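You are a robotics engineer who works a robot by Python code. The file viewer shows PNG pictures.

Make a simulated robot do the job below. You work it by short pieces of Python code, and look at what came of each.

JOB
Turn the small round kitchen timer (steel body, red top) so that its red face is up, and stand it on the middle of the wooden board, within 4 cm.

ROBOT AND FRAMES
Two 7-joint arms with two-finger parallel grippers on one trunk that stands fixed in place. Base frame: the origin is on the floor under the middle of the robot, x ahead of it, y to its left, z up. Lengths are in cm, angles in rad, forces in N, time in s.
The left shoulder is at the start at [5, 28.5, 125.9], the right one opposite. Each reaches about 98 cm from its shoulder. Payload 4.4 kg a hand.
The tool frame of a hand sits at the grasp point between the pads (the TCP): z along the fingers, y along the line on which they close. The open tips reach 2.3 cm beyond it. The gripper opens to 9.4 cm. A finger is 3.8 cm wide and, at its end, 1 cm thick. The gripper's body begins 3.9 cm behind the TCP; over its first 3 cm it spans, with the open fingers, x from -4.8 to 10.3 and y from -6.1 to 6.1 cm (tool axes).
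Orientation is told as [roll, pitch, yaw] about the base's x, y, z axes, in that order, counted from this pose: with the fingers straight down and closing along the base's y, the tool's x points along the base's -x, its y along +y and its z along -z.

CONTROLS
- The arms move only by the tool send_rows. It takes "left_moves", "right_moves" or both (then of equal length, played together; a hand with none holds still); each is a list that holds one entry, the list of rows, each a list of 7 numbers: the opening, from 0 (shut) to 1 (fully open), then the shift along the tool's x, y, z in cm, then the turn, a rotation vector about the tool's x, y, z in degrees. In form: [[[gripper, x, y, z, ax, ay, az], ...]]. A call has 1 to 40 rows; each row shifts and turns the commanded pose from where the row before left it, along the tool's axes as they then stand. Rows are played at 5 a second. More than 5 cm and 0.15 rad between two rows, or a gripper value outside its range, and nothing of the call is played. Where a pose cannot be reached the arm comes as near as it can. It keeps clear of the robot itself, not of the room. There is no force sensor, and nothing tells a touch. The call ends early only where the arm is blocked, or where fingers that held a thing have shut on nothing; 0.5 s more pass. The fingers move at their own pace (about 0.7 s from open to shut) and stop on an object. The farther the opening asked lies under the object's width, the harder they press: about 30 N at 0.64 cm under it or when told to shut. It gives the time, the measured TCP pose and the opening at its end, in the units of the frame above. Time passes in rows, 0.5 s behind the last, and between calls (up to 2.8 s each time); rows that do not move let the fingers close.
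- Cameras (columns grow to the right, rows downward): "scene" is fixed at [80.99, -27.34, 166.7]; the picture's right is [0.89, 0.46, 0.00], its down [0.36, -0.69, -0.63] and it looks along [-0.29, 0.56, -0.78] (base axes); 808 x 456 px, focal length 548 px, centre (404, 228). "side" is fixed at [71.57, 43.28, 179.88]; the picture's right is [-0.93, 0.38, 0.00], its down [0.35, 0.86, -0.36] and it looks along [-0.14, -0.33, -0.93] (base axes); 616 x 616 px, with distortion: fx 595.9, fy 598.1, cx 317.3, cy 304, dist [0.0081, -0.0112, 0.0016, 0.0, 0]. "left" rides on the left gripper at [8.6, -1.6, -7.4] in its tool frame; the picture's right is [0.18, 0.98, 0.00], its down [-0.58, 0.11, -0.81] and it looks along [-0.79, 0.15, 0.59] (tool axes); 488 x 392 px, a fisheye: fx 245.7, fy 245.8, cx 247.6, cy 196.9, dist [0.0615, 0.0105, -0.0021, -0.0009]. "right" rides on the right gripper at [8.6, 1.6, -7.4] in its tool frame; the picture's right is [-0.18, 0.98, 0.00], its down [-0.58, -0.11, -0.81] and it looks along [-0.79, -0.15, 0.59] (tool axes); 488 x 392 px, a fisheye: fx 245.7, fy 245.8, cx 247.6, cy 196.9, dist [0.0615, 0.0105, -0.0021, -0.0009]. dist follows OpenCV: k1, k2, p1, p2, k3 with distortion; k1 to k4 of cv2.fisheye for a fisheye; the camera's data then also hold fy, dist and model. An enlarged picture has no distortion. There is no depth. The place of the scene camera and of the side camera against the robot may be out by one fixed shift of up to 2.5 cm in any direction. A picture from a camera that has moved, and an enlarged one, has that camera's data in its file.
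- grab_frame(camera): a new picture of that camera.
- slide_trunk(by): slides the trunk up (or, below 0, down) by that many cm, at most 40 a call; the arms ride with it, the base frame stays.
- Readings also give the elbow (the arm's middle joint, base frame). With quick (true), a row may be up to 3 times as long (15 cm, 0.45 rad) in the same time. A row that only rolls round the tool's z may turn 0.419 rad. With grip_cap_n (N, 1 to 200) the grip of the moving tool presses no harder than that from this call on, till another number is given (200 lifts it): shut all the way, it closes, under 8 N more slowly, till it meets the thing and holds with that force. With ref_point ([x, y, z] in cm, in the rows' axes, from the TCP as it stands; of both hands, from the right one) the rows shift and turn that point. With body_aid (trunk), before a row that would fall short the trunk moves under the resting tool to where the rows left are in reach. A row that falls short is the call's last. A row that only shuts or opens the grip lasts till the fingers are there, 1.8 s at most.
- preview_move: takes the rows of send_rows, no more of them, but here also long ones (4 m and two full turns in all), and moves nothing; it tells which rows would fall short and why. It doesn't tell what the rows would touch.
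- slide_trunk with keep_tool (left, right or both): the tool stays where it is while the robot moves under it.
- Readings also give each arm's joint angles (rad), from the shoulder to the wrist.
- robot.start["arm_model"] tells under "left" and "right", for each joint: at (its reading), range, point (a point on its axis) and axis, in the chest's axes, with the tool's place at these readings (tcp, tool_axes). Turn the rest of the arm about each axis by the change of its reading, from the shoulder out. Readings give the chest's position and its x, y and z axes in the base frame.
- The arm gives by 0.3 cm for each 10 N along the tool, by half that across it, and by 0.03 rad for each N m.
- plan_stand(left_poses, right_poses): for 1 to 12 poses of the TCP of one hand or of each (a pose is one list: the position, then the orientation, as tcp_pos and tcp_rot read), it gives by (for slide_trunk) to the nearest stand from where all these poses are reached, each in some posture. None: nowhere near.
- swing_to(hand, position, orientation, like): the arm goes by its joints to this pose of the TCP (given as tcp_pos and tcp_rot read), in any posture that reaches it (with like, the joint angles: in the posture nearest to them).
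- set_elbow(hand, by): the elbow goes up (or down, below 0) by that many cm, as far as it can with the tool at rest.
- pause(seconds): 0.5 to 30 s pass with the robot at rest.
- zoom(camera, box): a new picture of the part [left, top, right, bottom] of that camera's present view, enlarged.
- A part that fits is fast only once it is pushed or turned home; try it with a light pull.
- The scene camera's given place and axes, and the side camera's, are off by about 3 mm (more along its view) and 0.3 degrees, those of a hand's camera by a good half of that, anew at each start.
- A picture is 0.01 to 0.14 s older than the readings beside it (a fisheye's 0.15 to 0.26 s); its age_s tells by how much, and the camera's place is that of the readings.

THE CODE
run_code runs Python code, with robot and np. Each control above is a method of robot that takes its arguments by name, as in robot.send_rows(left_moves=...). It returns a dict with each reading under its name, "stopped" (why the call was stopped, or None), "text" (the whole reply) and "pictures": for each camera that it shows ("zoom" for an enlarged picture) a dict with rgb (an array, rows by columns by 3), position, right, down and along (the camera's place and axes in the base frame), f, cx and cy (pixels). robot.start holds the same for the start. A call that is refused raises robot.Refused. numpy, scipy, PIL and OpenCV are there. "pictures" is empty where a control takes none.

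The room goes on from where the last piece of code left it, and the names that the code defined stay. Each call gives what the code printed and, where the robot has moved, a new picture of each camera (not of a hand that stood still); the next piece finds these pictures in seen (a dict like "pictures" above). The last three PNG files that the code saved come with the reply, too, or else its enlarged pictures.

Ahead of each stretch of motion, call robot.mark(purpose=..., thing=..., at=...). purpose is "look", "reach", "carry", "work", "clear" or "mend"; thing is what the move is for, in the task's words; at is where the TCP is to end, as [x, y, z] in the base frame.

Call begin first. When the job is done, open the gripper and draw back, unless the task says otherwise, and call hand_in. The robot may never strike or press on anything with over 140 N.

Request:
begin()

```text
The code runs in /workdir/runs/start0.
time_s: 0.0
left_tcp_pos: [43.46, 43.61, 116.25]
left_tcp_rot: [-0.001, 0.0, -0.001]
left_gripper_width: 9.41
left_joint angles: [0.766, 1.262, -0.468, 2.171, 1.564, -1.96, 0.78]
left_elbow: [15.81, 68.09, 117.19]
right_tcp_pos: [43.15, -1.5, 125.16]
right_tcp_rot: [0.0, 0.001, 0.001]
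right_gripper_width: 9.42
right_joint angles: [1.768, 0.344, -1.375, 1.951, -1.299, 1.74, -1.494]
right_elbow: [44.02, -40.75, 134.27]
trunk travel left (down, up): [-33.8, 22.6]
chest position: [0.05, 0.05, 125.78]
chest axes: [[1.0, 0.0, 0.0], [0.0, 1.0, 0.0], [0.0, 0.0, 1.0]]
at 0 s; pictures: scene, right, left, side
```

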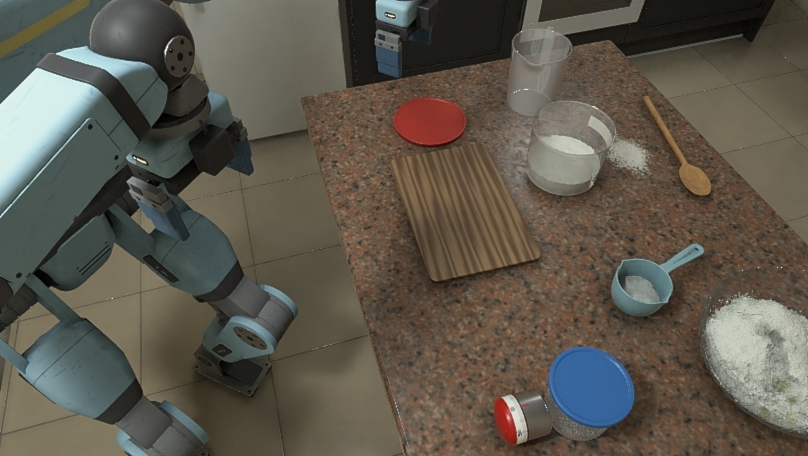

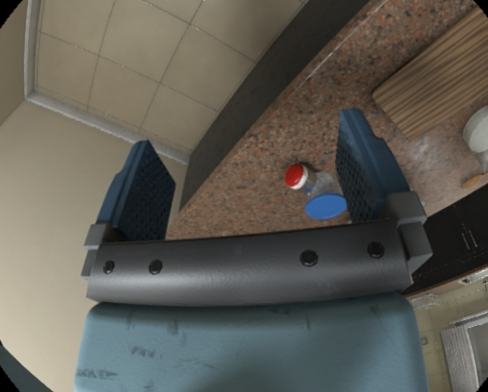

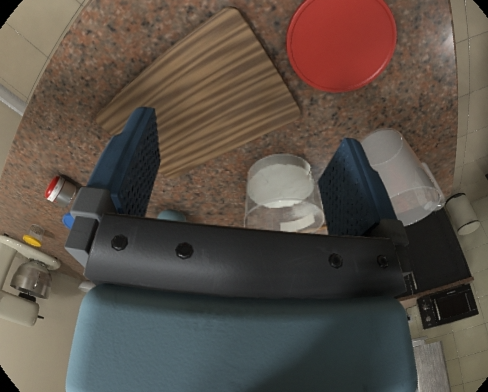

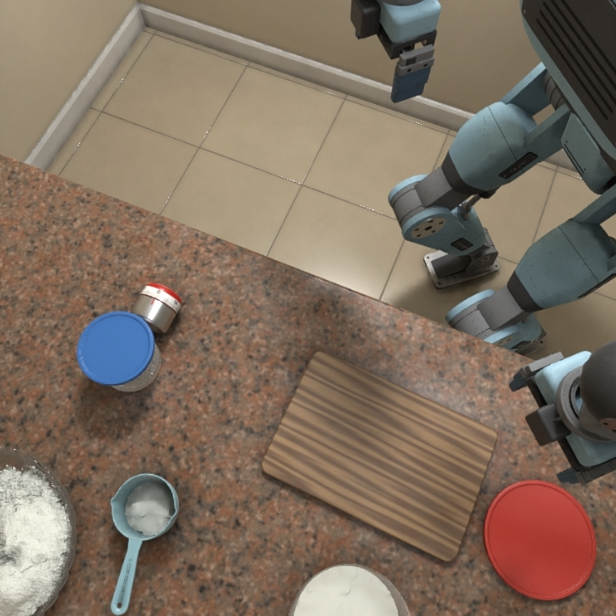

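```python
from PIL import Image
import json
print(robot.start.keys())
print(robot.start['text'])
print(robot.start['arm_model'])
z1=robot.zoom(camera='scene',box=[470,330,650,456])
z2=robot.zoom(camera='side',box=[70,265,205,400])
z3=robot.zoom(camera='right',box=[270,145,350,225])
for i,z in enumerate([z1,z2,z3]):
    p=z['pictures']['zoom']
    print({k:(v if k!='rgb' else v.shape) for k,v in p.items()})
    Image.fromarray(p['rgb']).save(f'z{i}.png')
for k,p in robot.start['pictures'].items():
    print(k,{k:(v if k!='rgb' else v.shape) for k,v in p.items()})
```

```text
dict_keys(['stopped', 'text', 'time_s', 'left_tcp_pos', 'left_tcp_rot', 'left_gripper_width', 'left_joint angles', 'left_elbow', 'right_tcp_pos', 'right_tcp_rot', 'right_gripper_width', 'right_joint angles', 'right_elbow', 'trunk travel left (down, up)', 'chest position', 'chest axes', 'pictures', 'arm_model'])
time_s: 0.0
left_tcp_pos: [43.46, 43.61, 116.25]
left_tcp_rot: [-0.001, 0.0, -0.001]
left_gripper_width: 9.41
left_joint angles: [0.766, 1.262, -0.468, 2.171, 1.564, -1.96, 0.78]
left_elbow: [15.81, 68.09, 117.19]
right_tcp_pos: [43.15, -1.5, 125.16]
right_tcp_rot: [0.0, 0.001, 0.001]
right_gripper_width: 9.42
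right_joint angles: [1.768, 0.344, -1.375, 1.951, -1.299, 1.74, -1.494]
right_elbow: [44.02, -40.75, 134.27]
trunk travel left (down, up): [-33.8, 22.6]
chest position: [0.05, 0.05, 125.78]
chest axes: [[1.0, 0.0, 0.0], [0.0, 1.0, 0.0], [0.0, 0.0, 1.0]]
{'left': {'at': [0.7655, 1.26205, -0.46757, 2.17049, 1.56364, -1.95913, 0.77981], 'range': [[-1.15192, 2.96706], [-0.40143, 2.56563], [-2.56563, 2.56563], [0.03491, 2.51327], [-2.86234, 2.86234], [-2.00713, 2.00713], [-3.00197, 3.00197]], 'point': [[5.0, 20.94, 0.0], [5.0, 28.5, 0.0], [7.65, 40.5, -2.76], [15.73, 68.24, -8.58], [25.56, 61.33, -3.75], [43.46, 43.63, 6.55], [43.46, 43.63, 1.05]], 'axis': [[0.0, -1.0, 0.0], [0.721, 0.0, 0.6929], [-0.2106, -0.9527, 0.2191], [0.2644, -0.2713, -0.9255], [-0.6581, 0.6507, -0.3787], [-0.7031, -0.7111, -0.0001], [-0.0001, 0.0, 1.0]], 'slides': [False, False, False, False, False, False, False], 'tcp': [43.46, 43.63, -9.65], 'tool_axes': [[-1.0, 0.0, -0.0001], [0.0, 1.0, 0.0], [0.0001, 0.0, -1.0]]}, 'right': {'at': [1.76715, 0.34435, -1.37497, 1.95058, -1.29835, 1.74079, -1.49348], 'range': [[-1.15192, 2.96706], [-0.40143, 2.56563], [-2.56563, 2.56563], [0.03491, 2.51327], [-2.86234, 2.86234], [-2.00713, 2.00713], [-3.00197, 3.00197]], 'point': [[5.0, -20.94, 0.0], [5.0, -28.5, 0.0], [16.63, -32.75, 2.31], [44.35, -40.83, 8.22], [45.3, -28.19, 10.92], [43.24, -1.47, 15.52], [43.24, -1.47, 10.02]], 'axis': [[0.0, -1.0, 0.0], [0.1951, 0.0, -0.9808], [0.9232, -0.3375, 0.1837], [-0.2558, -0.1832, 0.9492], [-0.0759, 0.9827, 0.1692], [-0.997, -0.077, 0.0], [0.0001, -0.0001, -1.0]], 'slides': [False, False, False, False, False, False, False], 'tcp': [43.24, -1.47, -0.68], 'tool_axes': [[-1.0, 0.0003, -0.0001], [0.0003, 1.0, -0.0001], [0.0001, -0.0001, -1.0]]}}
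{'position': array([ 80.99, -27.34, 166.7 ]), 'right': array([0.8856, 0.4645, 0.    ]), 'down': array([ 0.3612, -0.6887, -0.6287]), 'along': array([-0.292 ,  0.5567, -0.7777]), 'f': 1984.0, 'cx': -160.6, 'cy': -369.1, 'age_s': 0.055, 'rgb': (456, 808, 3)}
{'position': array([ 71.57,  43.28, 179.88]), 'right': array([-0.9262,  0.3769,  0.    ]), 'down': array([ 0.3516,  0.8641, -0.36  ]), 'along': array([-0.1357, -0.3334, -0.933 ]), 'f': 2722.8, 'cx': 1128.7, 'cy': 178.8, 'age_s': 0.041, 'rgb': (616, 616, 3)}
{'position': array([ 34.45,   0.15, 132.7 ]), 'right': array([0.1865, 0.9825, 0.    ]), 'down': array([ 0.5809, -0.1103,  0.8064]), 'along': array([ 0.7923, -0.1503, -0.5914]), 'f': 1389.4, 'cx': -127.6, 'cy': 316.2, 'age_s': 0.203, 'rgb': (488, 488, 3)}
scene {'position': array([ 80.99, -27.34, 166.7 ]), 'right': array([0.8856, 0.4645, 0.    ]), 'down': array([ 0.3612, -0.6887, -0.6287]), 'along': array([-0.292 ,  0.5567, -0.7777]), 'f': 548.2, 'cx': 404.0, 'cy': 228.0, 'age_s': 0.055, 'rgb': (456, 808, 3)}
right {'position': array([ 34.45,   0.15, 132.7 ]), 'right': array([0.1865, 0.9825, 0.    ]), 'down': array([ 0.5809, -0.1103,  0.8064]), 'along': array([ 0.7923, -0.1503, -0.5914]), 'f': 245.7, 'cx': 247.6, 'cy': 196.9, 'fy': 245.8, 'dist': array([ 0.0615,  0.0105, -0.0021, -0.0009]), 'model': 'fisheye', 'age_s': 0.203, 'rgb': (392, 488, 3)}
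left {'position': array([ 34.69,  41.97, 123.62]), 'right': array([-1.835e-01,  9.830e-01,  9.000e-04]), 'down': array([0.58  , 0.1075, 0.8074]), 'along': array([ 0.7937,  0.1487, -0.59  ]), 'f': 245.7, 'cx': 247.6, 'cy': 196.9, 'fy': 245.8, 'dist': array([ 0.0615,  0.0105, -0.0021, -0.0009]), 'model': 'fisheye', 'age_s': 0.209, 'rgb': (392, 488, 3)}
side {'position': array([ 71.57,  43.28, 179.88]), 'right': array([-0.9262,  0.3769,  0.    ]), 'down': array([ 0.3516,  0.8641, -0.36  ]), 'along': array([-0.1357, -0.3334, -0.933 ]), 'f': 595.9, 'cx': 317.3, 'cy': 304.0, 'fy': 598.1, 'dist': array([ 0.0081, -0.0112,  0.0016,  0.    ,  0.    ]), 'model': 'radial', 'age_s': 0.041, 'rgb': (616, 616, 3)}
at 0 s; pictures: z0.png, z1.png, z2.png
```

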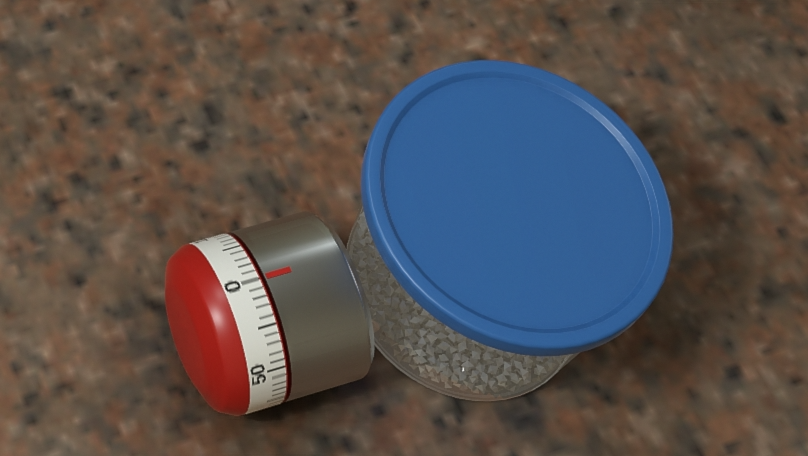

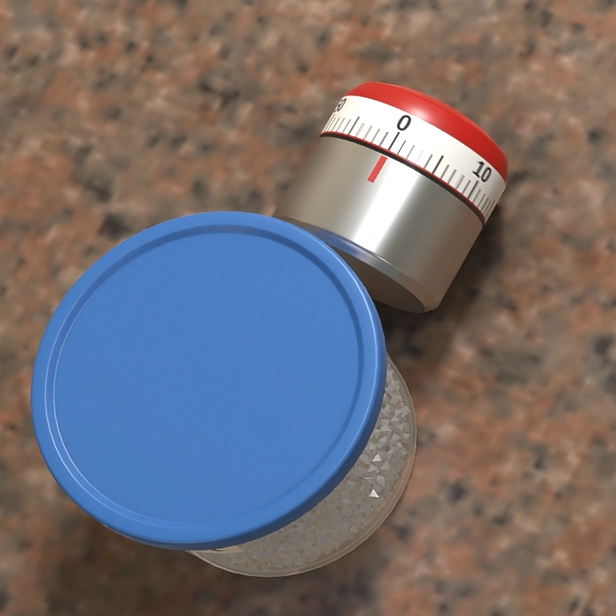

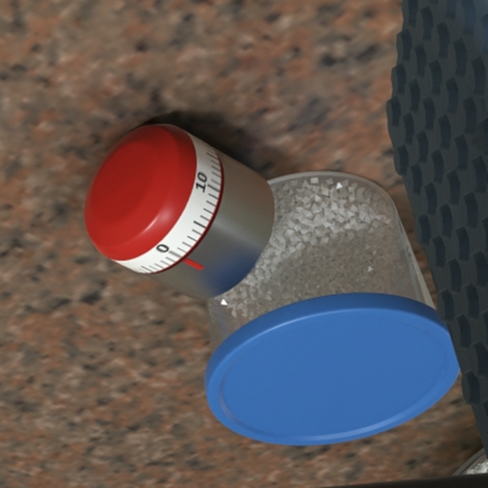

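```python
import cv2
from scipy.spatial.transform import Rotation as Rot
from scipy.optimize import least_squares
np.set_printoptions(precision=2,suppress=True)
def RR(p): return np.array([p['right'],p['down'],p['along']])
def ray(p,uv):
    K=np.array([[p['f'],0,p['cx']],[0,p.get('fy',p['f']),p['cy']],[0,0,1.]])
    u=np.array(uv,float).reshape(1,1,2)
    m=p.get('model')
    if m=='fisheye': n=cv2.fisheye.undistortPoints(u,K,np.array(p['dist'])).ravel()
    elif m: n=cv2.undistortPoints(u,K,np.array(p['dist'])).ravel()
    else: n=[(uv[0]-K[0,2])/K[0,0],(uv[1]-K[1,2])/K[1,1]]
    d=RR(p).T@np.array([n[0],n[1],1]); return np.array(p['position'],float),d/np.linalg.norm(d)
def proj(p,X):
    X=np.atleast_2d(np.array(X,float))
    K=np.array([[p['f'],0,p['cx']],[0,p.get('fy',p['f']),p['cy']],[0,0,1.]])
    C=(X-p['position'])@RR(p).T
    m=p.get('model')
    if m=='fisheye': return cv2.fisheye.projectPoints(C.reshape(-1,1,3),np.zeros(3),np.zeros(3),K,np.array(p['dist']))[0].reshape(-1,2)
    return cv2.projectPoints(C,np.zeros(3),np.zeros(3),K,np.array(p['dist']) if m else np.zeros(5))[0].reshape(-1,2)
def tri(*obs):
    A=np.zeros((3,3));b=np.zeros(3);rs=[ray(p,uv) for p,uv in obs]
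    for o,d in rs:
        M=np.eye(3)-np.outer(d,d);A+=M;b+=M@o
    X=np.linalg.solve(A,b)
    return X,[round(float(np.linalg.norm(np.cross(X-o,d))),2) for o,d in rs]
def onz(p,uv,z):
    o,d=ray(p,uv);return o+d*(z-o[2])/d[2]
P0=robot.start['pictures']
Zsc,Zsi,Zr=[z['pictures']['zoom'] for z in (z1,z2,z3)]
print('mark end',tri((Zsc,(290,270)),(Zsi,(372,181)),(Zr,(203,268))))
print('mark end',tri((Zsc,(290,270)),(Zsi,(372,181))))
print('zero',tri((Zsc,(233,287)),(Zsi,(404,123)),(Zr,(163,248))))
print('zero',tri((Zsc,(233,287)),(Zsi,(404,123))))
zs=[robot.zoom(camera='scene',box=[340,130,620,288]),robot.zoom(camera='side',box=[250,330,510,590]),robot.zoom(camera='left',box=[80,0,310,200]),robot.zoom(camera='right',box=[350,10,488,148])]
ZB=[z['pictures']['zoom'] for z in zs]
for i,p in enumerate(ZB[:3]): Image.fromarray(p['rgb']).save(f'z{i}.png')
```

```text
mark end (array([82.59,  4.6 , 96.33]), [0.38, 0.46, 0.69])
mark end (array([82.65,  4.19, 96.46]), [0.17, 0.17])
zero (array([81.  ,  3.02, 96.29]), [0.33, 0.46, 0.66])
zero (array([81.06,  2.63, 96.5 ]), [0.16, 0.16])
at 0 s; pictures: z0.png, z1.png, z2.png
```

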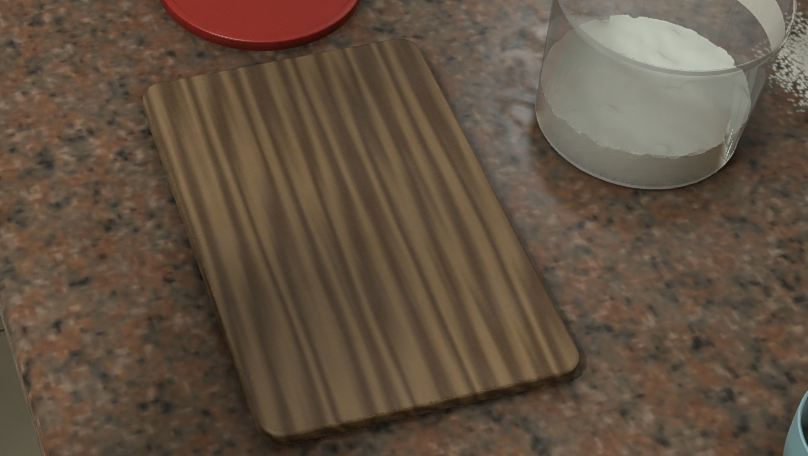

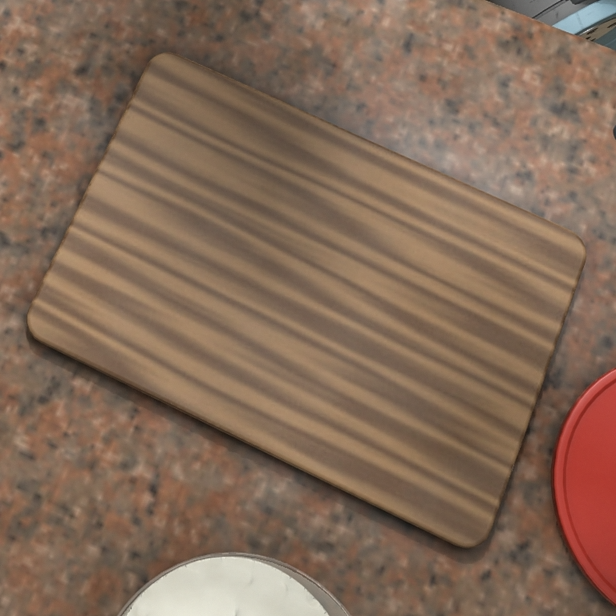

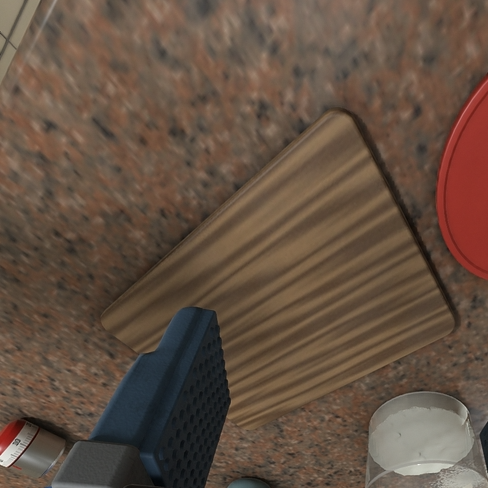

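```python
bc=[((262,443),(157,47)),((587,371),(22,333)),((413,35),(482,555)),((140,86),(590,238))]
for a,b in bc: print(tri((ZB[0],a),(ZB[1],b)))
def ortho(p,z,x0=20,x1=110,y0=-25,y1=75,s=8):
    xs=np.arange(x0,x1,1/s);ys=np.arange(y1,y0,-1/s)
    X,Y=np.meshgrid(xs,ys)
    W=np.c_[X.ravel(),Y.ravel(),np.full(X.size,z)]
    C=(W-p['position'])@RR(p).T
    u=(C[:,0]/C[:,2]*p['f']+p['cx']).reshape(X.shape).astype('f4');v=(C[:,1]/C[:,2]*p['f']+p['cy']).reshape(X.shape).astype('f4')
    u[C[:,2].reshape(X.shape)<0]=-10
    return cv2.remap(p['rgb'],u,v,cv2.INTER_LINEAR)
tiles={'scene':[[300,60,570,212],[330,190,600,342],[350,304,620,456],[538,230,808,382],[538,304,808,456]],
'side':[[0,150,220,370],[170,220,390,440],[370,280,590,500],[60,380,280,600]],
'right':[[170,110,300,240],[240,60,350,170],[320,0,440,120],[380,100,488,208]],
'left':[[20,0,170,150],[120,0,240,120],[210,50,340,180],[330,40,460,170]]}
T={k:[robot.zoom(camera=k,box=b)['pictures']['zoom'] for b in v] for k,v in tiles.items()}
O={}
for k in T:
    im=None
    for p in T[k]:
        o=ortho(p,90.5)
        if im is None: im=o
        else:
            m=cv2.erode((o.sum(2)>0).astype('u1'),np.ones((3,3)))>0
            im[m]=o[m]
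    O[k]=im
Image.fromarray(np.vstack([np.hstack([O['scene'],O['side']]),np.hstack([O['right'],O['left']])])).save('o.png')
```

```text
(array([61.77, 18.43, 91.13]), [0.16, 0.16])
(array([76.34, 32.07, 90.77]), [0.29, 0.29])
(array([56.16, 53.73, 91.44]), [0.36, 0.36])
(array([41.85, 40.12, 91.75]), [0.32, 0.32])
at 0 s; pictures: o.png
```

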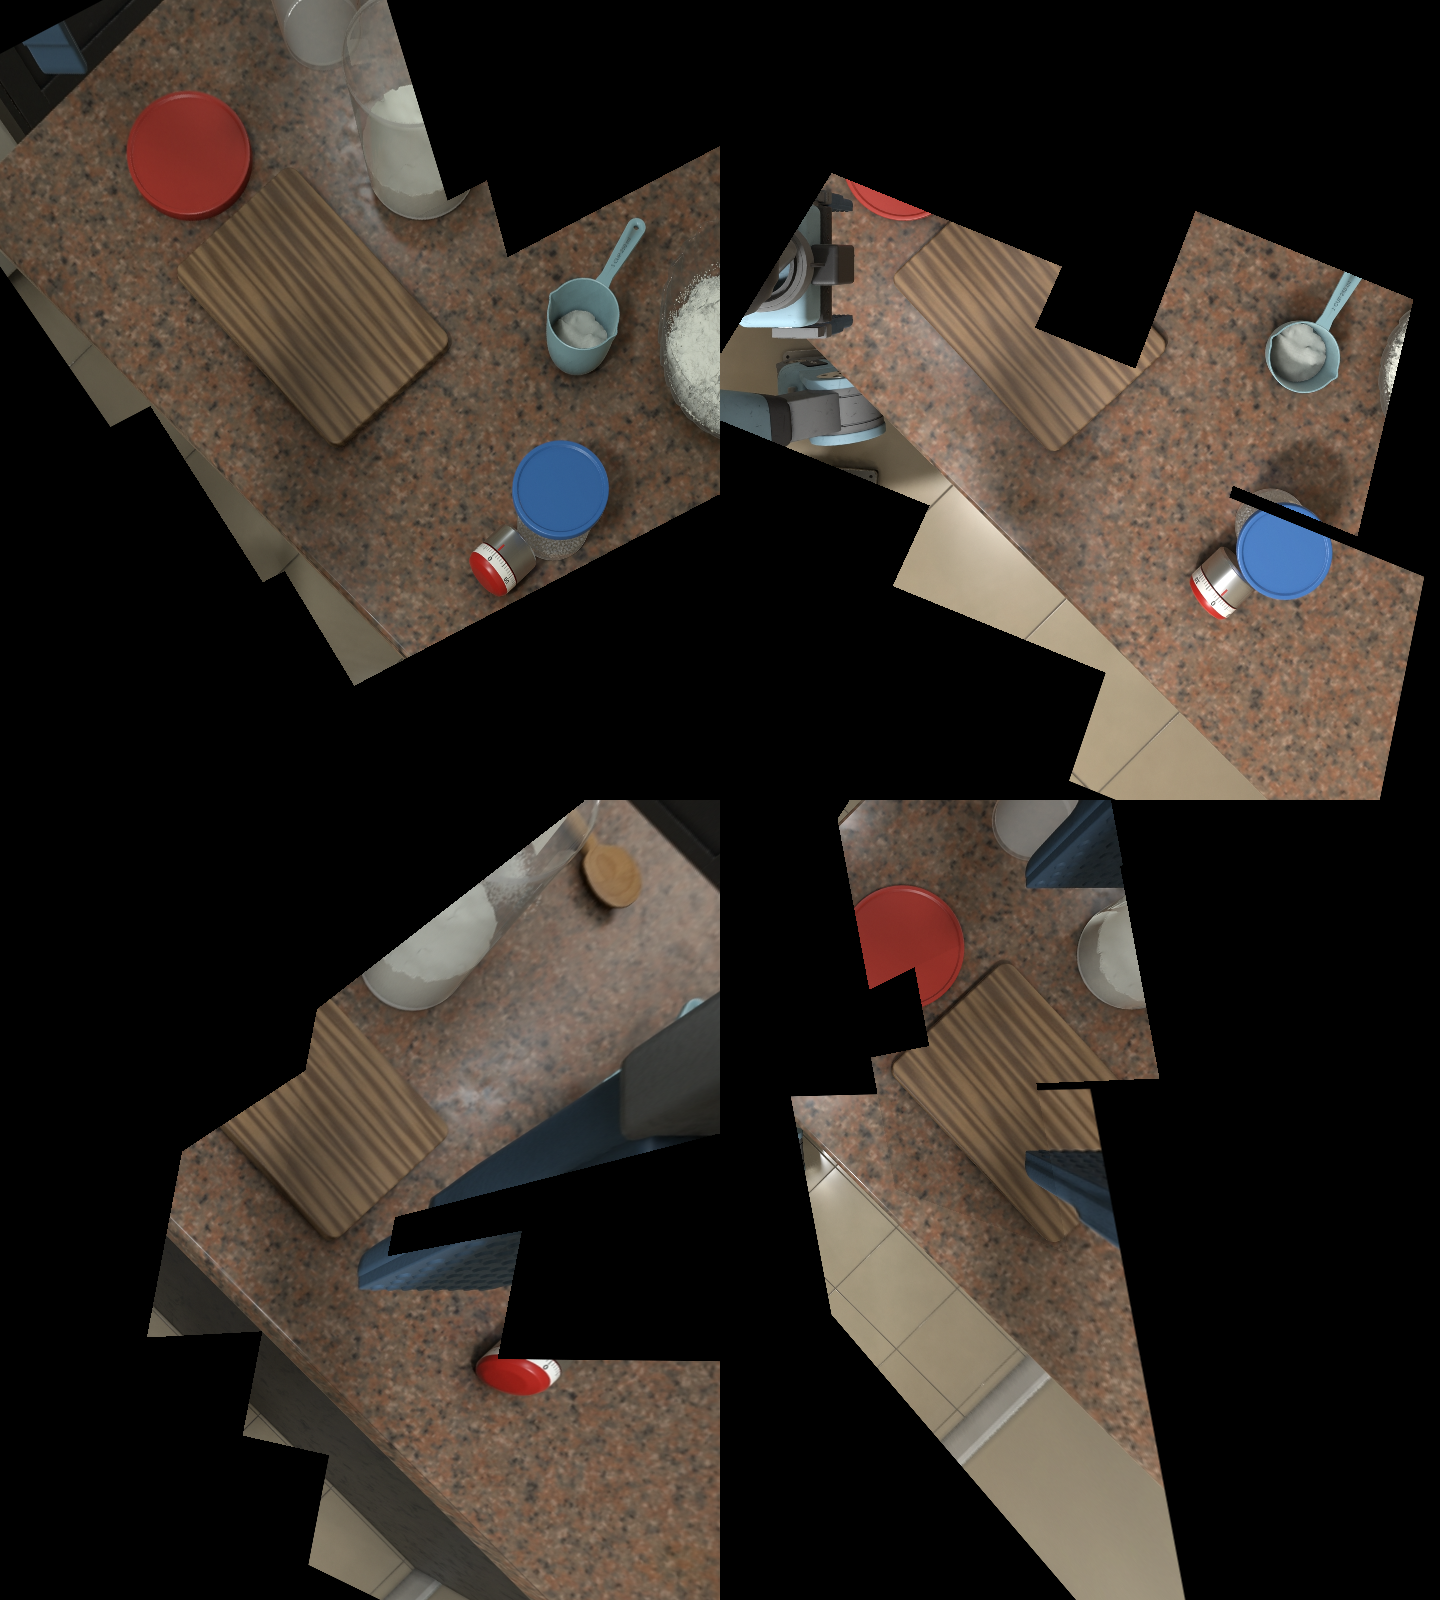

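```python
def gray(im):
    g=cv2.cvtColor(im,cv2.COLOR_RGB2GRAY).astype('f4')
    return cv2.GaussianBlur(g,(0,0),0.8)-cv2.GaussianBlur(g,(0,0),6)
def px2w(c,r): return np.array([20+c/8,75-r/8,90.5])
def is_counter(X):
    x,y=X[:2]
    if x+y<67: return False
    poly=np.array([[61.8,18.4],[76.3,32.1],[56.2,53.7],[41.9,40.1]],'f4')
    if cv2.pointPolygonTest(poly,(float(x),float(y)),True)>-3.5: return False
    if np.hypot(x-43,y-56)<11: return False
    return True
def matches(A,B,h=16,S=24,step=20,thr=0.7):
    ga,gb=gray(A),gray(B)
    ma=cv2.erode((A.sum(2)>0).astype('u1'),np.ones((9,9)));mb=cv2.erode((B.sum(2)>0).astype('u1'),np.ones((9,9)))
    out=[]
    for r in range(h+S,A.shape[0]-h-S,step):
        for c in range(h+S,A.shape[1]-h-S,step):
            if not is_counter(px2w(c,r)) or not ma[r-h:r+h+1,c-h:c+h+1].all() or not mb[r,c]: continue
            m=cv2.matchTemplate(gb[r-h-S:r+h+S+1,c-h-S:c+h+S+1],ga[r-h:r+h+1,c-h:c+h+1],cv2.TM_CCOEFF_NORMED)
            _,v,_,(i,j)=cv2.minMaxLoc(m)
            if v<thr or min(i,j)<1 or max(i,j)>=2*S: continue
            if not mb[r+j-S-h:r+j-S+h+1,c+i-S-h:c+i-S+h+1].all(): continue
            di=0.5*(m[j,i-1]-m[j,i+1])/(m[j,i-1]-2*v+m[j,i+1]);dj=0.5*(m[j-1,i]-m[j+1,i])/(m[j-1,i]-2*v+m[j+1,i])
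            out.append((px2w(c,r),px2w(c+i-S+di,r+j-S+dj)))
    return out
names=['scene','side','right','left']
M={}
for i in range(4):
    for j in range(i+1,4):
        m=matches(O[names[i]],O[names[j]])
        if m:
            M[i,j]=np.array(m);d=M[i,j][:,1]-M[i,j][:,0]
            print(names[i],names[j],len(m),np.median(d,0),d.std(0))
pos=[np.array(P0[n]['position']) for n in names]
def corr(i,W,x):
    t=x[4+6*i:7+6*i]+(x[1:4] if i<2 else 0);r=x[7+6*i:10+6*i]
    d=Rot.from_rotvec(r).apply(W-pos[i]);o=pos[i]+t
    return o+d*((x[0]-o[2])/d[:,2])[:,None]
def res(x):
    r=[((corr(i,m[:,0],x)-corr(j,m[:,1],x))[:,:2]/0.06).ravel() for (i,j),m in M.items()]
    r.append(x[1:4]/1.5)
    for i in range(4):
        k=1 if i<2 else .6
        r+= [x[4+6*i:7+6*i]/(.25*k),x[7+6*i:10+6*i]/(0.004*k)]
    return np.concatenate(r)
x0=np.zeros(28);x0[0]=90.5
s=least_squares(res,x0,loss='soft_l1');xb=s.x
sd=np.sqrt(np.diag(np.linalg.inv(s.jac.T@s.jac)))
print(xb[:4],sd[:4],np.std(s.fun))
for i in range(4): print(names[i],xb[4+6*i:7+6*i],np.degrees(xb[7+6*i:10+6*i]))
def fix(p,n):
    i=names.index(n);q=dict(p);x=xb
    q['position']=np.array(p['position'])+x[4+6*i:7+6*i]+(x[1:4] if i<2 else 0)
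    R=Rot.from_rotvec(x[7+6*i:10+6*i])
    for k in('right','down','along'): q[k]=R.apply(np.array(p[k]))
    return q
Fsc,Fsi,Fr=fix(Zsc,'scene'),fix(Zsi,'side'),fix(Zr,'right')
print('mark end',tri((Fsc,(290,270)),(Fsi,(372,181)),(Fr,(203,268))))
print('zero',tri((Fsc,(233,287)),(Fsi,(404,123)),(Fr,(163,248))))
for a,b in bc: print(tri((fix(ZB[0],'scene'),a),(fix(ZB[1],'side'),b)))
```

```text
scene side 141 [-0.37  0.03  0.  ] [0.09 0.18 0.  ]
scene right 81 [-1.05  0.91  0.  ] [0.08 0.12 0.  ]
scene left 95 [-1.33  1.39  0.  ] [0.18 0.2  0.  ]
side right 142 [-0.62  0.91  0.  ] [0.05 0.02 0.  ]
side left 60 [-0.86  1.56  0.  ] [0.14 0.15 0.  ]
right left 48 [-0.24  0.65  0.  ] [0.12 0.19 0.  ]
[90.3  -0.72  0.92 -0.13] [0.27 0.27 0.24 0.35] 1.3090514846994752
scene [-0.07 -0.06  0.12] [0.05 0.05 0.28]
side [ 0.05  0.09 -0.13] [-0.02  0.03 -0.01]
right [ 0.05  0.07 -0.19] [0.01 0.11 0.  ]
left [-0.04 -0.09  0.19] [-0.21  0.13 -0.08]
mark end (array([81.78,  5.25, 96.44]), [0.08, 0.06, 0.07])
zero (array([80.2 ,  3.66, 96.42]), [0.04, 0.04, 0.03])
(array([60.85, 19.4 , 90.99]), [0.04, 0.04])
(array([75.4 , 33.06, 90.77]), [0.09, 0.09])
(array([55.18, 54.65, 91.43]), [0.06, 0.06])
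(array([40.86, 41.06, 91.59]), [0.04, 0.04])
at 0 s; pictures: none, as the robot has not moved
```

```python
g=[robot.zoom(camera='scene',box=[40,80,340,250]),robot.zoom(camera='side',box=[335,0,455,120]),robot.zoom(camera='scene',box=[330,0,480,85])]
G=[fix(z['pictures']['zoom'],n) for z,n in zip(g,['scene','side','scene'])]
R0=np.diag([-1.,1,-1])
def Rt(rpy): return Rot.from_euler('xyz',rpy).as_matrix()@R0
def rpy(R): return Rot.from_matrix(R@R0.T).as_euler('xyz')
def draw(im,p,X,col=(0,255,0),closed=False):
    u=proj(p,X);cv2.polylines(im,[np.round(u*16).astype('i4')],closed,col,1,cv2.LINE_AA,4)
for i,(p,h) in enumerate(zip(G,['right','right','left'])):
    im=p['rgb'].copy();t=np.array(robot.start[h+'_tcp_pos']);R=Rt(robot.start[h+'_tcp_rot'])
    for z in(-3.9,-6.9):
        draw(im,p,t+np.array([[-4.8,-6.1,z],[10.3,-6.1,z],[10.3,6.1,z],[-4.8,6.1,z]])@R.T,closed=True)
    for y in(-4.7,4.7):
        draw(im,p,t+np.array([[-1.9,y,2.3],[1.9,y,2.3],[1.9,y,-3.9],[-1.9,y,-3.9]])@R.T,(255,255,0),True)
    Image.fromarray(im).save(f'z{i}.png')
```

```text
at 0 s; pictures: z0.png, z1.png, z2.png
```

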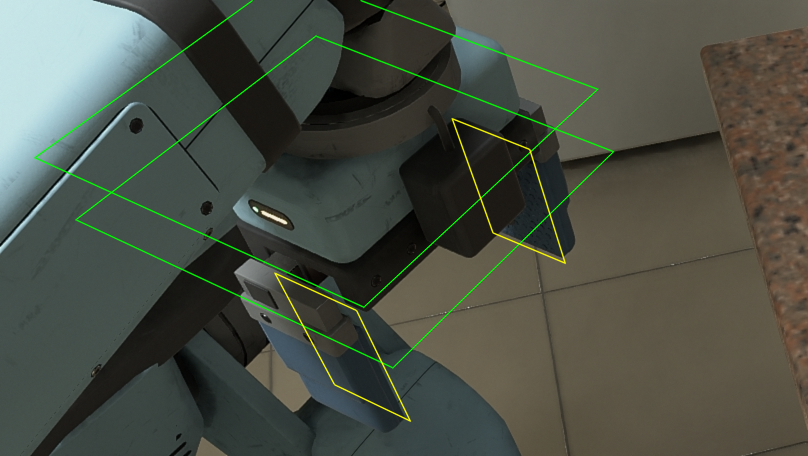

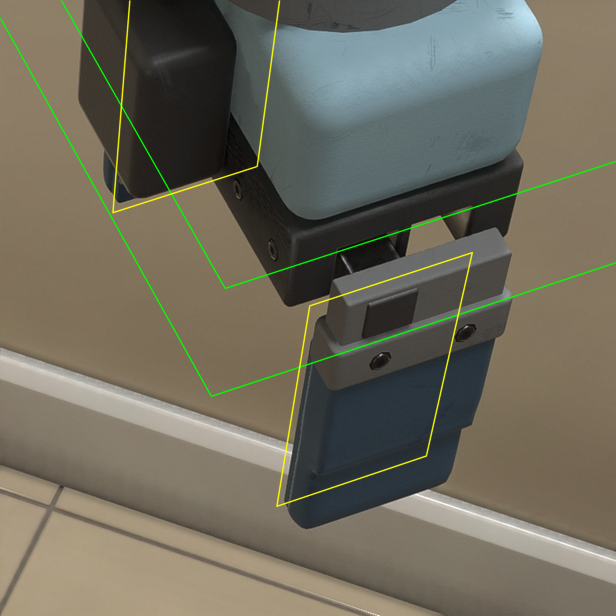

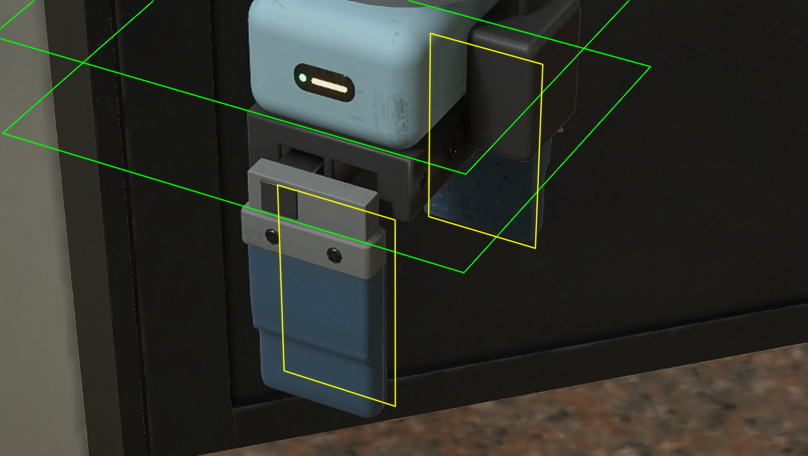

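```python
def circ(c,n,r,N=360):
    n=np.array(n,float);u=np.cross(n,[0,0,1.]) if abs(n[2])<.9 else np.cross(n,[1.,0,0]);u/=np.linalg.norm(u);v=np.cross(n,u)
    t=np.linspace(0,2*np.pi,N)
    return c+r*(np.outer(np.cos(t),u)+np.outer(np.sin(t),v))
def cd(p,C,pts):
    u=proj(p,C);pts=np.array(pts,float)
    a=u[:-1];b=u[1:]-a
    t=np.clip((((pts[:,None]-a)*b).sum(2))/((b*b).sum(1)+1e-12),0,1)
    return np.linalg.norm(pts[:,None]-(a+t[...,None]*b),axis=2).min(1)
ring=[(Fsc,[(232,233),(250,255),(265,280),(278,312),(286,345),(290,375),(288,402)]),(Fsi,[(320,136),(350,141),(385,153),(420,171),(455,195),(484,224)]),(Fr,[(216,150),(225,180),(220,210),(204,240),(185,259),(155,273)])]
base=[(Fsc,[(308,213),(335,235),(357,275),(371,320),(374,355),(368,376)]),(Fsi,[(436,309),(420,312),(385,303)]),(Fr,[(268,182),(274,215),(262,252),(238,282),(210,297)])]
def f(x):
    c=x[:3];a=np.array([-np.cos(x[3]),-np.sin(x[3]),0])
    return np.concatenate([cd(p,circ(c+a*x[5],a,x[4]),q) for p,q in ring]+[cd(p,circ(c,a,x[4]-.05),q) for p,q in base])
s=least_squares(f,[83.3,7,93.4,np.pi/4,3.05,3.4]);tm=s.x;print('timer base',tm[:3],np.degrees(tm[3]),'r',tm[4],'body',tm[5],s.fun.std())
lid=[(Fsc,[(385,170),(410,105),(490,72),(590,110),(650,185),(650,260),(600,315),(530,330),(450,295),(400,235)]),(Fsi,[(52,400),(90,300),(150,245),(230,226),(310,260),(358,340),(340,430),(280,500),(180,530),(90,490)])]
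def f2(x): return np.concatenate([cd(p,circ(x[:3],[0,0,1],x[3]),q) for p,q in lid])
s=least_squares(f2,[88,11,99,4.5]);jr=s.x;print('lid',jr,s.fun.std())
a=np.array([-np.cos(tm[3]),-np.sin(tm[3]),0])
for i,p in enumerate([Fsc,Fsi,Fr]):
    im=p['rgb'].copy()
    for ss,r in((0,tm[4]),(tm[5],tm[4]),(tm[5]+1.7,tm[4]),(tm[5]+2.7,2)):
        draw(im,p,circ(tm[:3]+a*ss,a,r))
    draw(im,p,circ(jr[:3],[0,0,1],jr[3]+.65),(255,255,0));draw(im,p,circ(np.r_[jr[:2],90.3],[0,0,1],4.5),(255,255,0))
    Image.fromarray(im).save(f'z{i}.png')
d=jr[:3]-tm[:3];print('jar along,lat',d@a,d@np.cross([0,0,1],-a))
```

```text
timer base [83.65  6.49 93.28] 43.6725197969276 r 3.1498814653279843 body 3.241622276304165 0.7566985636443385
lid [88.05 10.6  98.68  4.78] 1.2852071088595052
jar along,lat -6.022238088979963 -0.06757902288583753
at 0 s; pictures: z0.png, z1.png, z2.png
```

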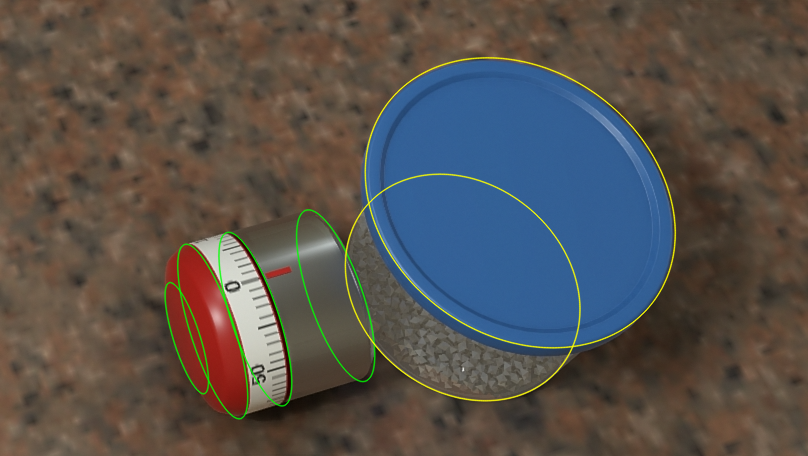

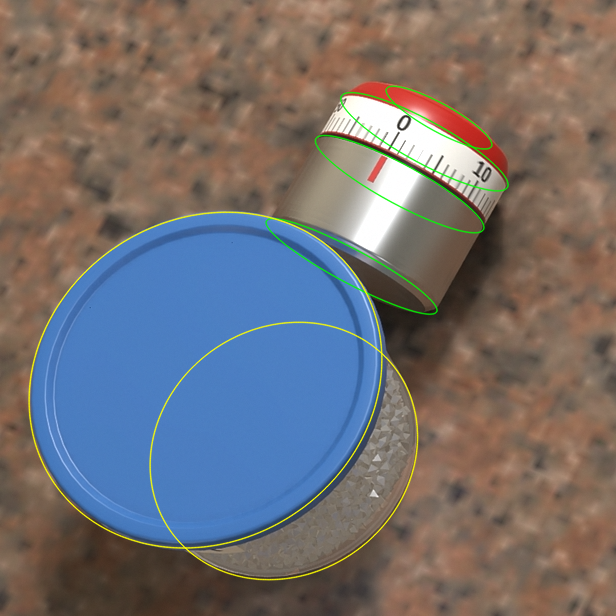

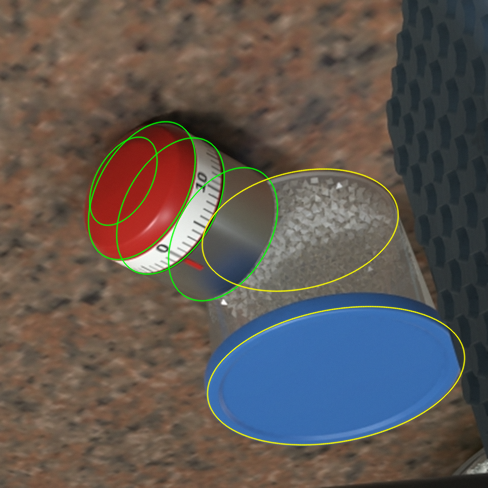

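```python
from scipy.spatial.transform import Slerp
AM=robot.start['arm_model']
def fk(h,q,chest=np.array([0.05,0.05,125.8])):
    m=AM[h];R=np.eye(3);t=np.zeros(3);pts=[]
    for i in range(7):
        p=np.array(m['point'][i]);ax=np.array(m['axis'][i]);ax=ax/np.linalg.norm(ax)
        pts.append(R@p+t+chest)
        Ri=Rot.from_rotvec(ax*(q[i]-m['at'][i])).as_matrix()
        t=t+R@(p-Ri@p);R=R@Ri
    return R@np.array(m['tcp'])+t+chest,R@np.array(m['tool_axes']).T,np.array(pts)
def ik(h,q0,p,R):
    rg=np.array(AM[h]['range'])
    def f(q):
        a,b,_=fk(h,q);return np.r_[(a-p),30*Rot.from_matrix(b@R.T).as_rotvec(),0.3*(q-q0)*[2,2,2,1,1,1,1]]
    s=least_squares(f,np.clip(q0,rg[:,0]+1e-3,rg[:,1]-1e-3),bounds=(rg[:,0],rg[:,1]));return s.x,np.linalg.norm(s.fun[:6])
def to_rows(p,R,poses):
    rows=[]
    for g,p1,R1 in poses:
        rows.append([float(g),*map(float,R.T@(p1-p)),*map(float,np.degrees(Rot.from_matrix(R.T@R1).as_rotvec()))]);p,R=p1,R1
    return rows
def bez(P,t):
    P=np.array(P,float)
    while len(P)>1: P=P[:-1]*(1-t)+P[1:]*t
    return P[0]
def ease(t,k=.25):
    t=np.clip(t,0,1);v=1/(1-k)
    return v*t*t/(2*k) if t<k else (1-v*(1-t)**2/(2*k) if t>1-k else v*(t-k/2))
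def sl(Ra,Rb,t): return Rot.from_rotvec(Rot.from_matrix(Rb@Ra.T).as_rotvec()*t).as_matrix()@Ra
th=np.radians(35);yaw=tm[3]
Rg=Rt([0,-th,yaw]);up=np.array([0,0,1.])
pg=tm[:3]+a*3.45+up*0.8
ppre=pg-Rg[:,2]*9
B=np.array([58.07,37.04,91.3])
print(pg,ppre)
for h,psis in(('right',[-80,-90,-100,270]),('left',[95,105,120])):
  for psi in psis:
    p0=np.array(robot.start[h+'_tcp_pos']);Rs=Rt(robot.start[h+'_tcp_rot'])
    poses=[(1,p0+(ppre-p0)*t,sl(Rs,Rg,t)) for t in np.linspace(0,1,7)[1:]]+[(1,pg,Rg),(1,ppre,Rg)]
    for t in np.linspace(0,1,13)[1:]:
        poses.append((1,ppre+(B+up*10-ppre)*t,Rt([0,-th+np.pi/2*t,yaw+(np.radians(psi)-yaw)*t])))
    poses.append((1,B+up*3.45,poses[-1][2]))
    q=np.array(robot.start[h+'_joint angles']);print('==',h,psi)
    for i,(g_,p,R) in enumerate(poses):
        q,e=ik(h,q,p,R)
        if i in(6,13,20) or e>.3: print(i,q,round(e,2),fk(h,q)[2][3])
    print(robot.preview_move(**{h+'_moves':[to_rows(p0,Rs,poses)]})['text'])
```

```text
[81.16  4.11 94.08] [ 77.42   0.54 101.45]
== right -80
6 [ 1.43  0.06 -1.85  0.88 -1.59  0.65 -3.  ] 0.72 [ 46.6  -29.03 119.37]
13 [ 1.5  -0.38 -1.77  0.48 -1.29  1.5  -1.98] 0.0 [ 43.15 -10.94 122.61]
14 [ 1.44 -0.4  -1.6   0.46 -1.34  1.53 -1.8 ] 0.74 [ 42.61 -10.2  120.88]
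15 [ 1.42 -0.4  -1.57  0.49 -1.25  1.47 -1.61] 1.18 [ 42.5  -10.2  120.15]
16 [ 1.4  -0.4  -1.57  0.52 -1.14  1.35 -1.44] 1.06 [ 42.39 -10.2  119.41]
17 [ 1.38 -0.4  -1.57  0.56 -1.06  1.2  -1.3 ] 0.55 [ 42.21 -10.2  118.46]
20 [ 1.2  -0.4  -1.58  0.66 -1.05  0.73 -1.11] 0.34 [ 40.32 -10.2  111.98]
right hand would fall short: row 7, 15, 16, 17, 18, 19, 21 (row 7: joint 7 at its end (1 is at the shoulder); short by 2.1 cm and 0.0 rad; the last pose is in reach with the trunk moved by -5.0 cm; with body_aid the robot looks for a place from which the rows are in reach)
== right -90
6 [ 1.43  0.06 -1.85  0.88 -1.59  0.65 -3.  ] 0.72 [ 46.6  -29.03 119.37]
13 [ 1.5  -0.37 -1.76  0.51 -1.29  1.48 -1.88] 0.0 [ 43.39 -11.46 122.66]
14 [ 1.45 -0.4  -1.63  0.46 -1.31  1.5  -1.7 ] 0.32 [ 42.63 -10.2  121.07]
15 [ 1.42 -0.4  -1.58  0.49 -1.24  1.43 -1.51] 0.48 [ 42.51 -10.2  120.16]
20 [ 1.21 -0.37 -1.63  0.77 -1.22  0.56 -0.81] 0.0 [ 41.02 -11.58 112.03]
right hand would fall short: row 7, 15, 16, 17 (row 7: joint 7 at its end (1 is at the shoulder); short by 2.1 cm and 0.0 rad; another posture of the arm reaches the last pose; with body_aid the robot looks for a place from which the rows are in reach)
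== right -100
6 [ 1.43  0.06 -1.85  0.88 -1.59  0.65 -3.  ] 0.72 [ 46.6  -29.03 119.37]
13 [ 1.5  -0.36 -1.76  0.53 -1.29  1.47 -1.79] 0.0 [ 43.62 -11.98 122.72]
20 [ 1.32 -0.36 -1.84  0.87 -1.32  0.34 -0.38] 0.0 [ 42.35 -11.96 115.58]
right hand would fall short: row 7 (row 7: joint 7 at its end (1 is at the shoulder); short by 2.1 cm and 0.0 rad; another posture of the arm reaches the last pose; with body_aid the robot looks for a place from which the rows are in reach)
== right 270
6 [ 1.43  0.06 -1.85  0.88 -1.59  0.65 -3.  ] 0.72 [ 46.6  -29.03 119.37]
8 [ 1.61  0.18 -1.91  1.25 -1.57  0.77 -3.  ] 5.26 [ 46.7  -34.15 126.85]
9 [ 1.74  0.09 -2.09  1.36 -1.57  0.7  -3.  ] 11.71 [ 46.61 -30.61 131.82]
10 [ 1.96 -0.12 -2.46  1.47 -1.57  0.37 -3.  ] 16.94 [ 44.14 -22.13 139.94]
11 [ 2.03 -0.24 -2.57  1.53 -1.8   0.25 -3.  ] 19.87 [ 42.08 -17.35 142.35]
12 [ 2.07 -0.3  -2.57  1.57 -2.08  0.22 -3.  ] 21.44 [ 40.77 -15.09 143.51]
13 [ 2.12 -0.35 -2.57  1.57 -2.39  0.15 -3.  ] 21.47 [ 39.18 -13.06 144.93]
14 [ 2.18 -0.4  -2.57  1.45 -2.86 -0.18 -2.84] 19.09 [ 37.35 -11.03 146.33]
15 [ 2.19 -0.4  -2.57  1.46 -2.86 -0.11 -3.  ] 16.94 [ 37.15 -11.03 146.64]
16 [ 2.23 -0.4  -2.57  1.47 -2.86 -0.1  -3.  ] 19.7 [ 36.34 -11.03 147.84]
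17 [ 2.3  -0.4  -2.49  1.53 -2.86 -0.03 -3.  ] 25.73 [ 34.69 -10.92 149.92]
18 [ 2.37 -0.4  -2.39  1.59 -2.86  0.03 -3.  ] 32.56 [ 32.78 -10.78 152.01]
19 [ 2.43 -0.4  -2.3   1.63 -2.86  0.07 -3.  ] 39.65 [ 30.99 -10.66 153.7 ]
20 [ 2.31 -0.4  -2.34  1.61 -2.86  0.11 -3.  ] 42.23 [ 34.12 -10.71 150.47]
right hand would fall short: row 7, 9, 10, 11, 12, 13, 14, 15, 16, 17, 18 (row 7: joint 7 at its end (1 is at the shoulder); short by 2.1 cm and 0.0 rad; another posture of the arm reaches the last pose; with body_aid the robot looks for a place from which the rows are in reach)
== left 95
6 [ 1.14 -0.09 -1.11  0.72  0.32 -1.5   1.51] 0.0 [ 43.34  22.84 109.39]
13 [ 0.97  0.41 -0.79  1.43  1.09 -1.86  1.94] 0.0 [ 38.09  43.96 104.84]
20 [ 0.47  0.92 -0.52  1.59  1.9  -1.27  1.86] 0.0 [ 18.44  61.34 103.15]
every row is in reach
== left 105
6 [ 1.14 -0.09 -1.11  0.72  0.32 -1.5   1.51] 0.0 [ 43.34  22.84 109.39]
13 [ 0.96  0.41 -0.78  1.44  1.08 -1.85  2.03] 0.0 [ 37.92  43.99 104.6 ]
20 [ 0.4   0.95 -0.49  1.66  1.85 -1.1   1.99] 0.0 [ 16.56  62.24 103.42]
every row is in reach
== left 120
6 [ 1.14 -0.09 -1.11  0.72  0.32 -1.5   1.51] 0.0 [ 43.34  22.84 109.39]
13 [ 0.95  0.41 -0.77  1.45  1.06 -1.84  2.15] 0.0 [ 37.67  44.02 104.25]
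20 [ 0.32  1.   -0.47  1.77  1.7  -0.87  2.26] 0.0 [ 14.21  63.29 103.96]
every row is in reach
at 0 s; pictures: scene, side
```

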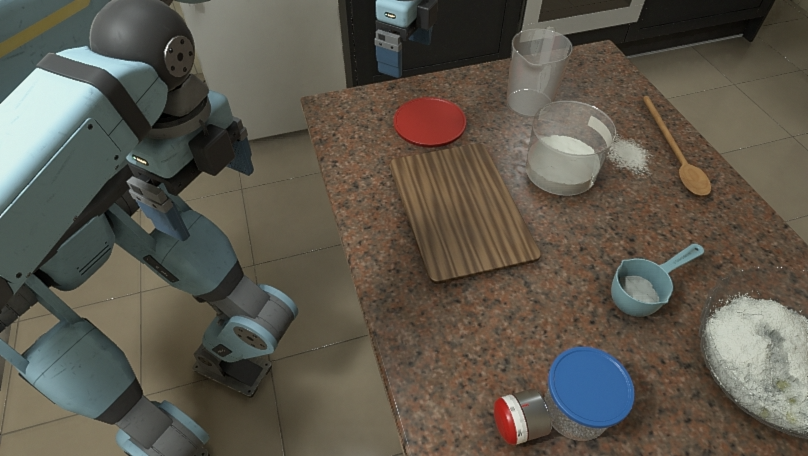

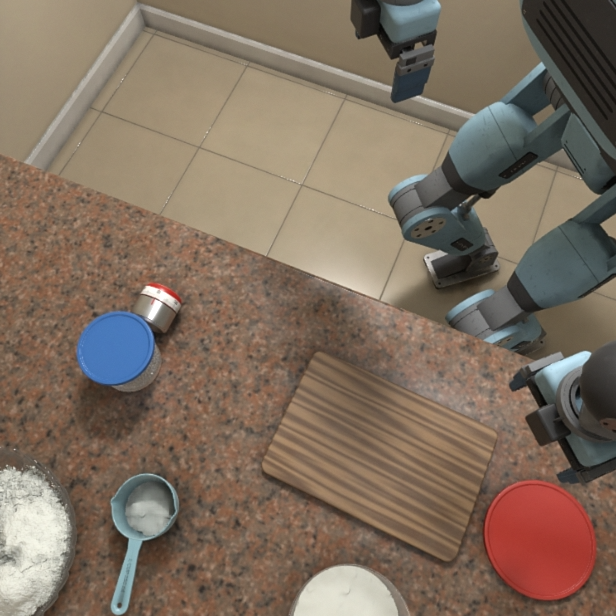

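```python
cp=np.array(robot.start['left_tcp_pos']);cR=Rt(robot.start['left_tcp_rot'])
def go(poses,**kw):
    global cp,cR,last
    rows=to_rows(cp,cR,poses);A=np.array(rows)
    print('rows',len(rows),'max step',np.linalg.norm(A[:,1:4],axis=1).max(),np.linalg.norm(A[:,4:],axis=1).max())
    pv=robot.preview_move(left_moves=[rows])['text'];print(pv)
    assert 'every row' in pv
    last=robot.send_rows(left_moves=[rows],**kw);print(last['text'])
    if last['stopped']: cp=np.array(last['left_tcp_pos']);cR=Rt(last['left_tcp_rot'])
    else: cp,cR=poses[-1][1],poses[-1][2]
    print('commanded',cp,np.round(rpy(cR),3).tolist())
    return last
ppre=pg-Rg[:,2]*8
ctrl=[cp,cp+(ppre-Rg[:,2]*7-cp)*.45,ppre-Rg[:,2]*7,ppre]
N=21
poses=[(1,bez(ctrl,ease(i/N)),sl(cR,Rg,ease(i/(N-2)))) for i in range(1,N+1)]
robot.mark(purpose='reach',thing='kitchen timer',at=pg.tolist())
go(poses)
```

```text
rows 21 max step 4.942921095154989 3.8935773523182706
every row is in reach
time_s: 4.5
left_tcp_pos: [77.9, 1.12, 100.58]
left_tcp_rot: [-0.003, -0.612, 0.764]
left_gripper_width: 9.41
left_joint angles: [1.339, -0.019, -1.463, 0.922, 0.712, -1.597, 1.705]
left_elbow: [45.89, 25.71, 116.47]
right_tcp_pos: [43.15, -1.5, 125.16]
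right_tcp_rot: [0.0, 0.001, 0.001]
right_gripper_width: 9.42
right_joint angles: [1.768, 0.344, -1.375, 1.95, -1.299, 1.742, -1.494]
right_elbow: [44.02, -40.75, 134.27]
left joints allow a turn about the tool's z of: [4.887, -1.745]
trunk travel left (down, up): [-33.8, 22.6]
chest position: [0.05, 0.05, 125.74]
chest axes: [[1.0, 0.0, 0.0], [0.0, 1.0, 0.0], [0.0, 0.0, 1.0]]
commanded [ 77.84   0.94 100.64] [0.0, -0.611, 0.762]
at 4 s; pictures: scene, left, side
```

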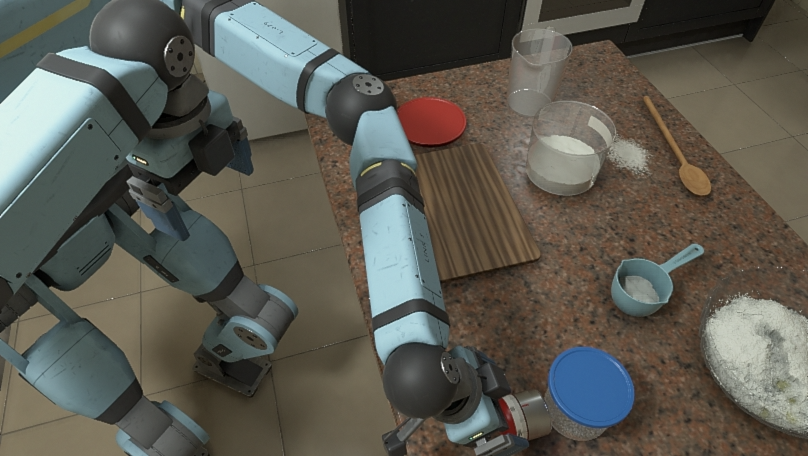

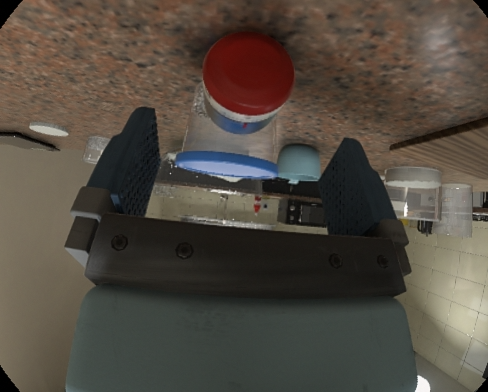

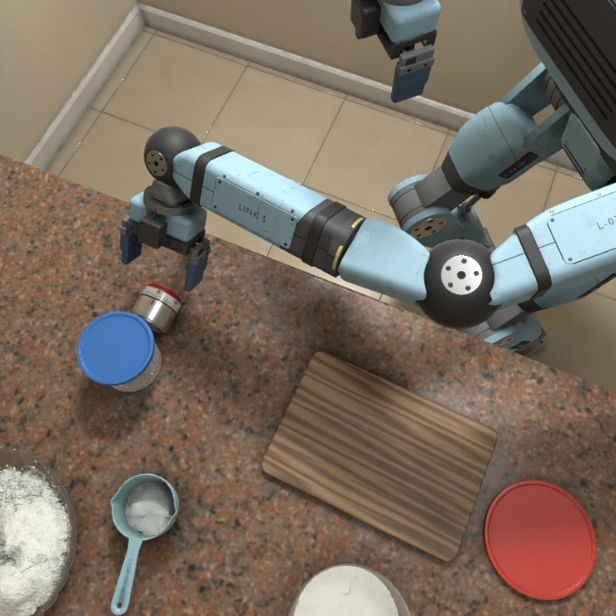

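```python
zl=robot.zoom(camera='left',box=[165,20,335,190]);print(zl['text'])
L1=zl['pictures']['zoom'];print({k:v for k,v in L1.items() if k!='rgb'})
S1=fix(robot.zoom(camera='side',box=[90,195,240,345])['pictures']['zoom'],'side')
C1=fix(robot.zoom(camera='scene',box=[365,335,580,456])['pictures']['zoom'],'scene')
t=np.array(last['left_tcp_pos']);R=Rt(last['left_tcp_rot'])
for i,p in enumerate([L1,S1,C1]):
    im=p['rgb'].copy()
    for ss,r in((0,3.05),(tm[5],3.05),(tm[5]+1.7,3.05)):
        draw(im,p,circ(tm[:3]+a*ss,a,r))
    draw(im,p,circ(jr[:3],[0,0,1],jr[3]+.65),(255,255,0))
    if i:
      for y in(-4.7,4.7):
        draw(im,p,t+np.array([[-1.9,y,2.3],[1.9,y,2.3],[1.9,y,-3.9],[-1.9,y,-3.9]])@R.T,(255,255,0),True)
      for z in(-3.9,-6.9):
        draw(im,p,t+np.array([[-4.8,-6.1,z],[10.3,-6.1,z],[10.3,6.1,z],[-4.8,6.1,z]])@R.T,(0,255,255),closed=True)
    Image.fromarray(im).save(f'z{i}.png')
```

```text
2.35 times; it has an f, cx and cy of its own
{'position': array([ 70.69,  -8.13, 101.71]), 'right': array([-0.79,  0.61, -0.11]), 'down': array([-0.07,  0.09,  0.99]), 'along': array([ 0.61,  0.79, -0.03]), 'f': 577.7, 'cx': 236.4, 'cy': 504.0, 'age_s': 0.213}
at 4 s; pictures: z0.png, z1.png, z2.png
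```

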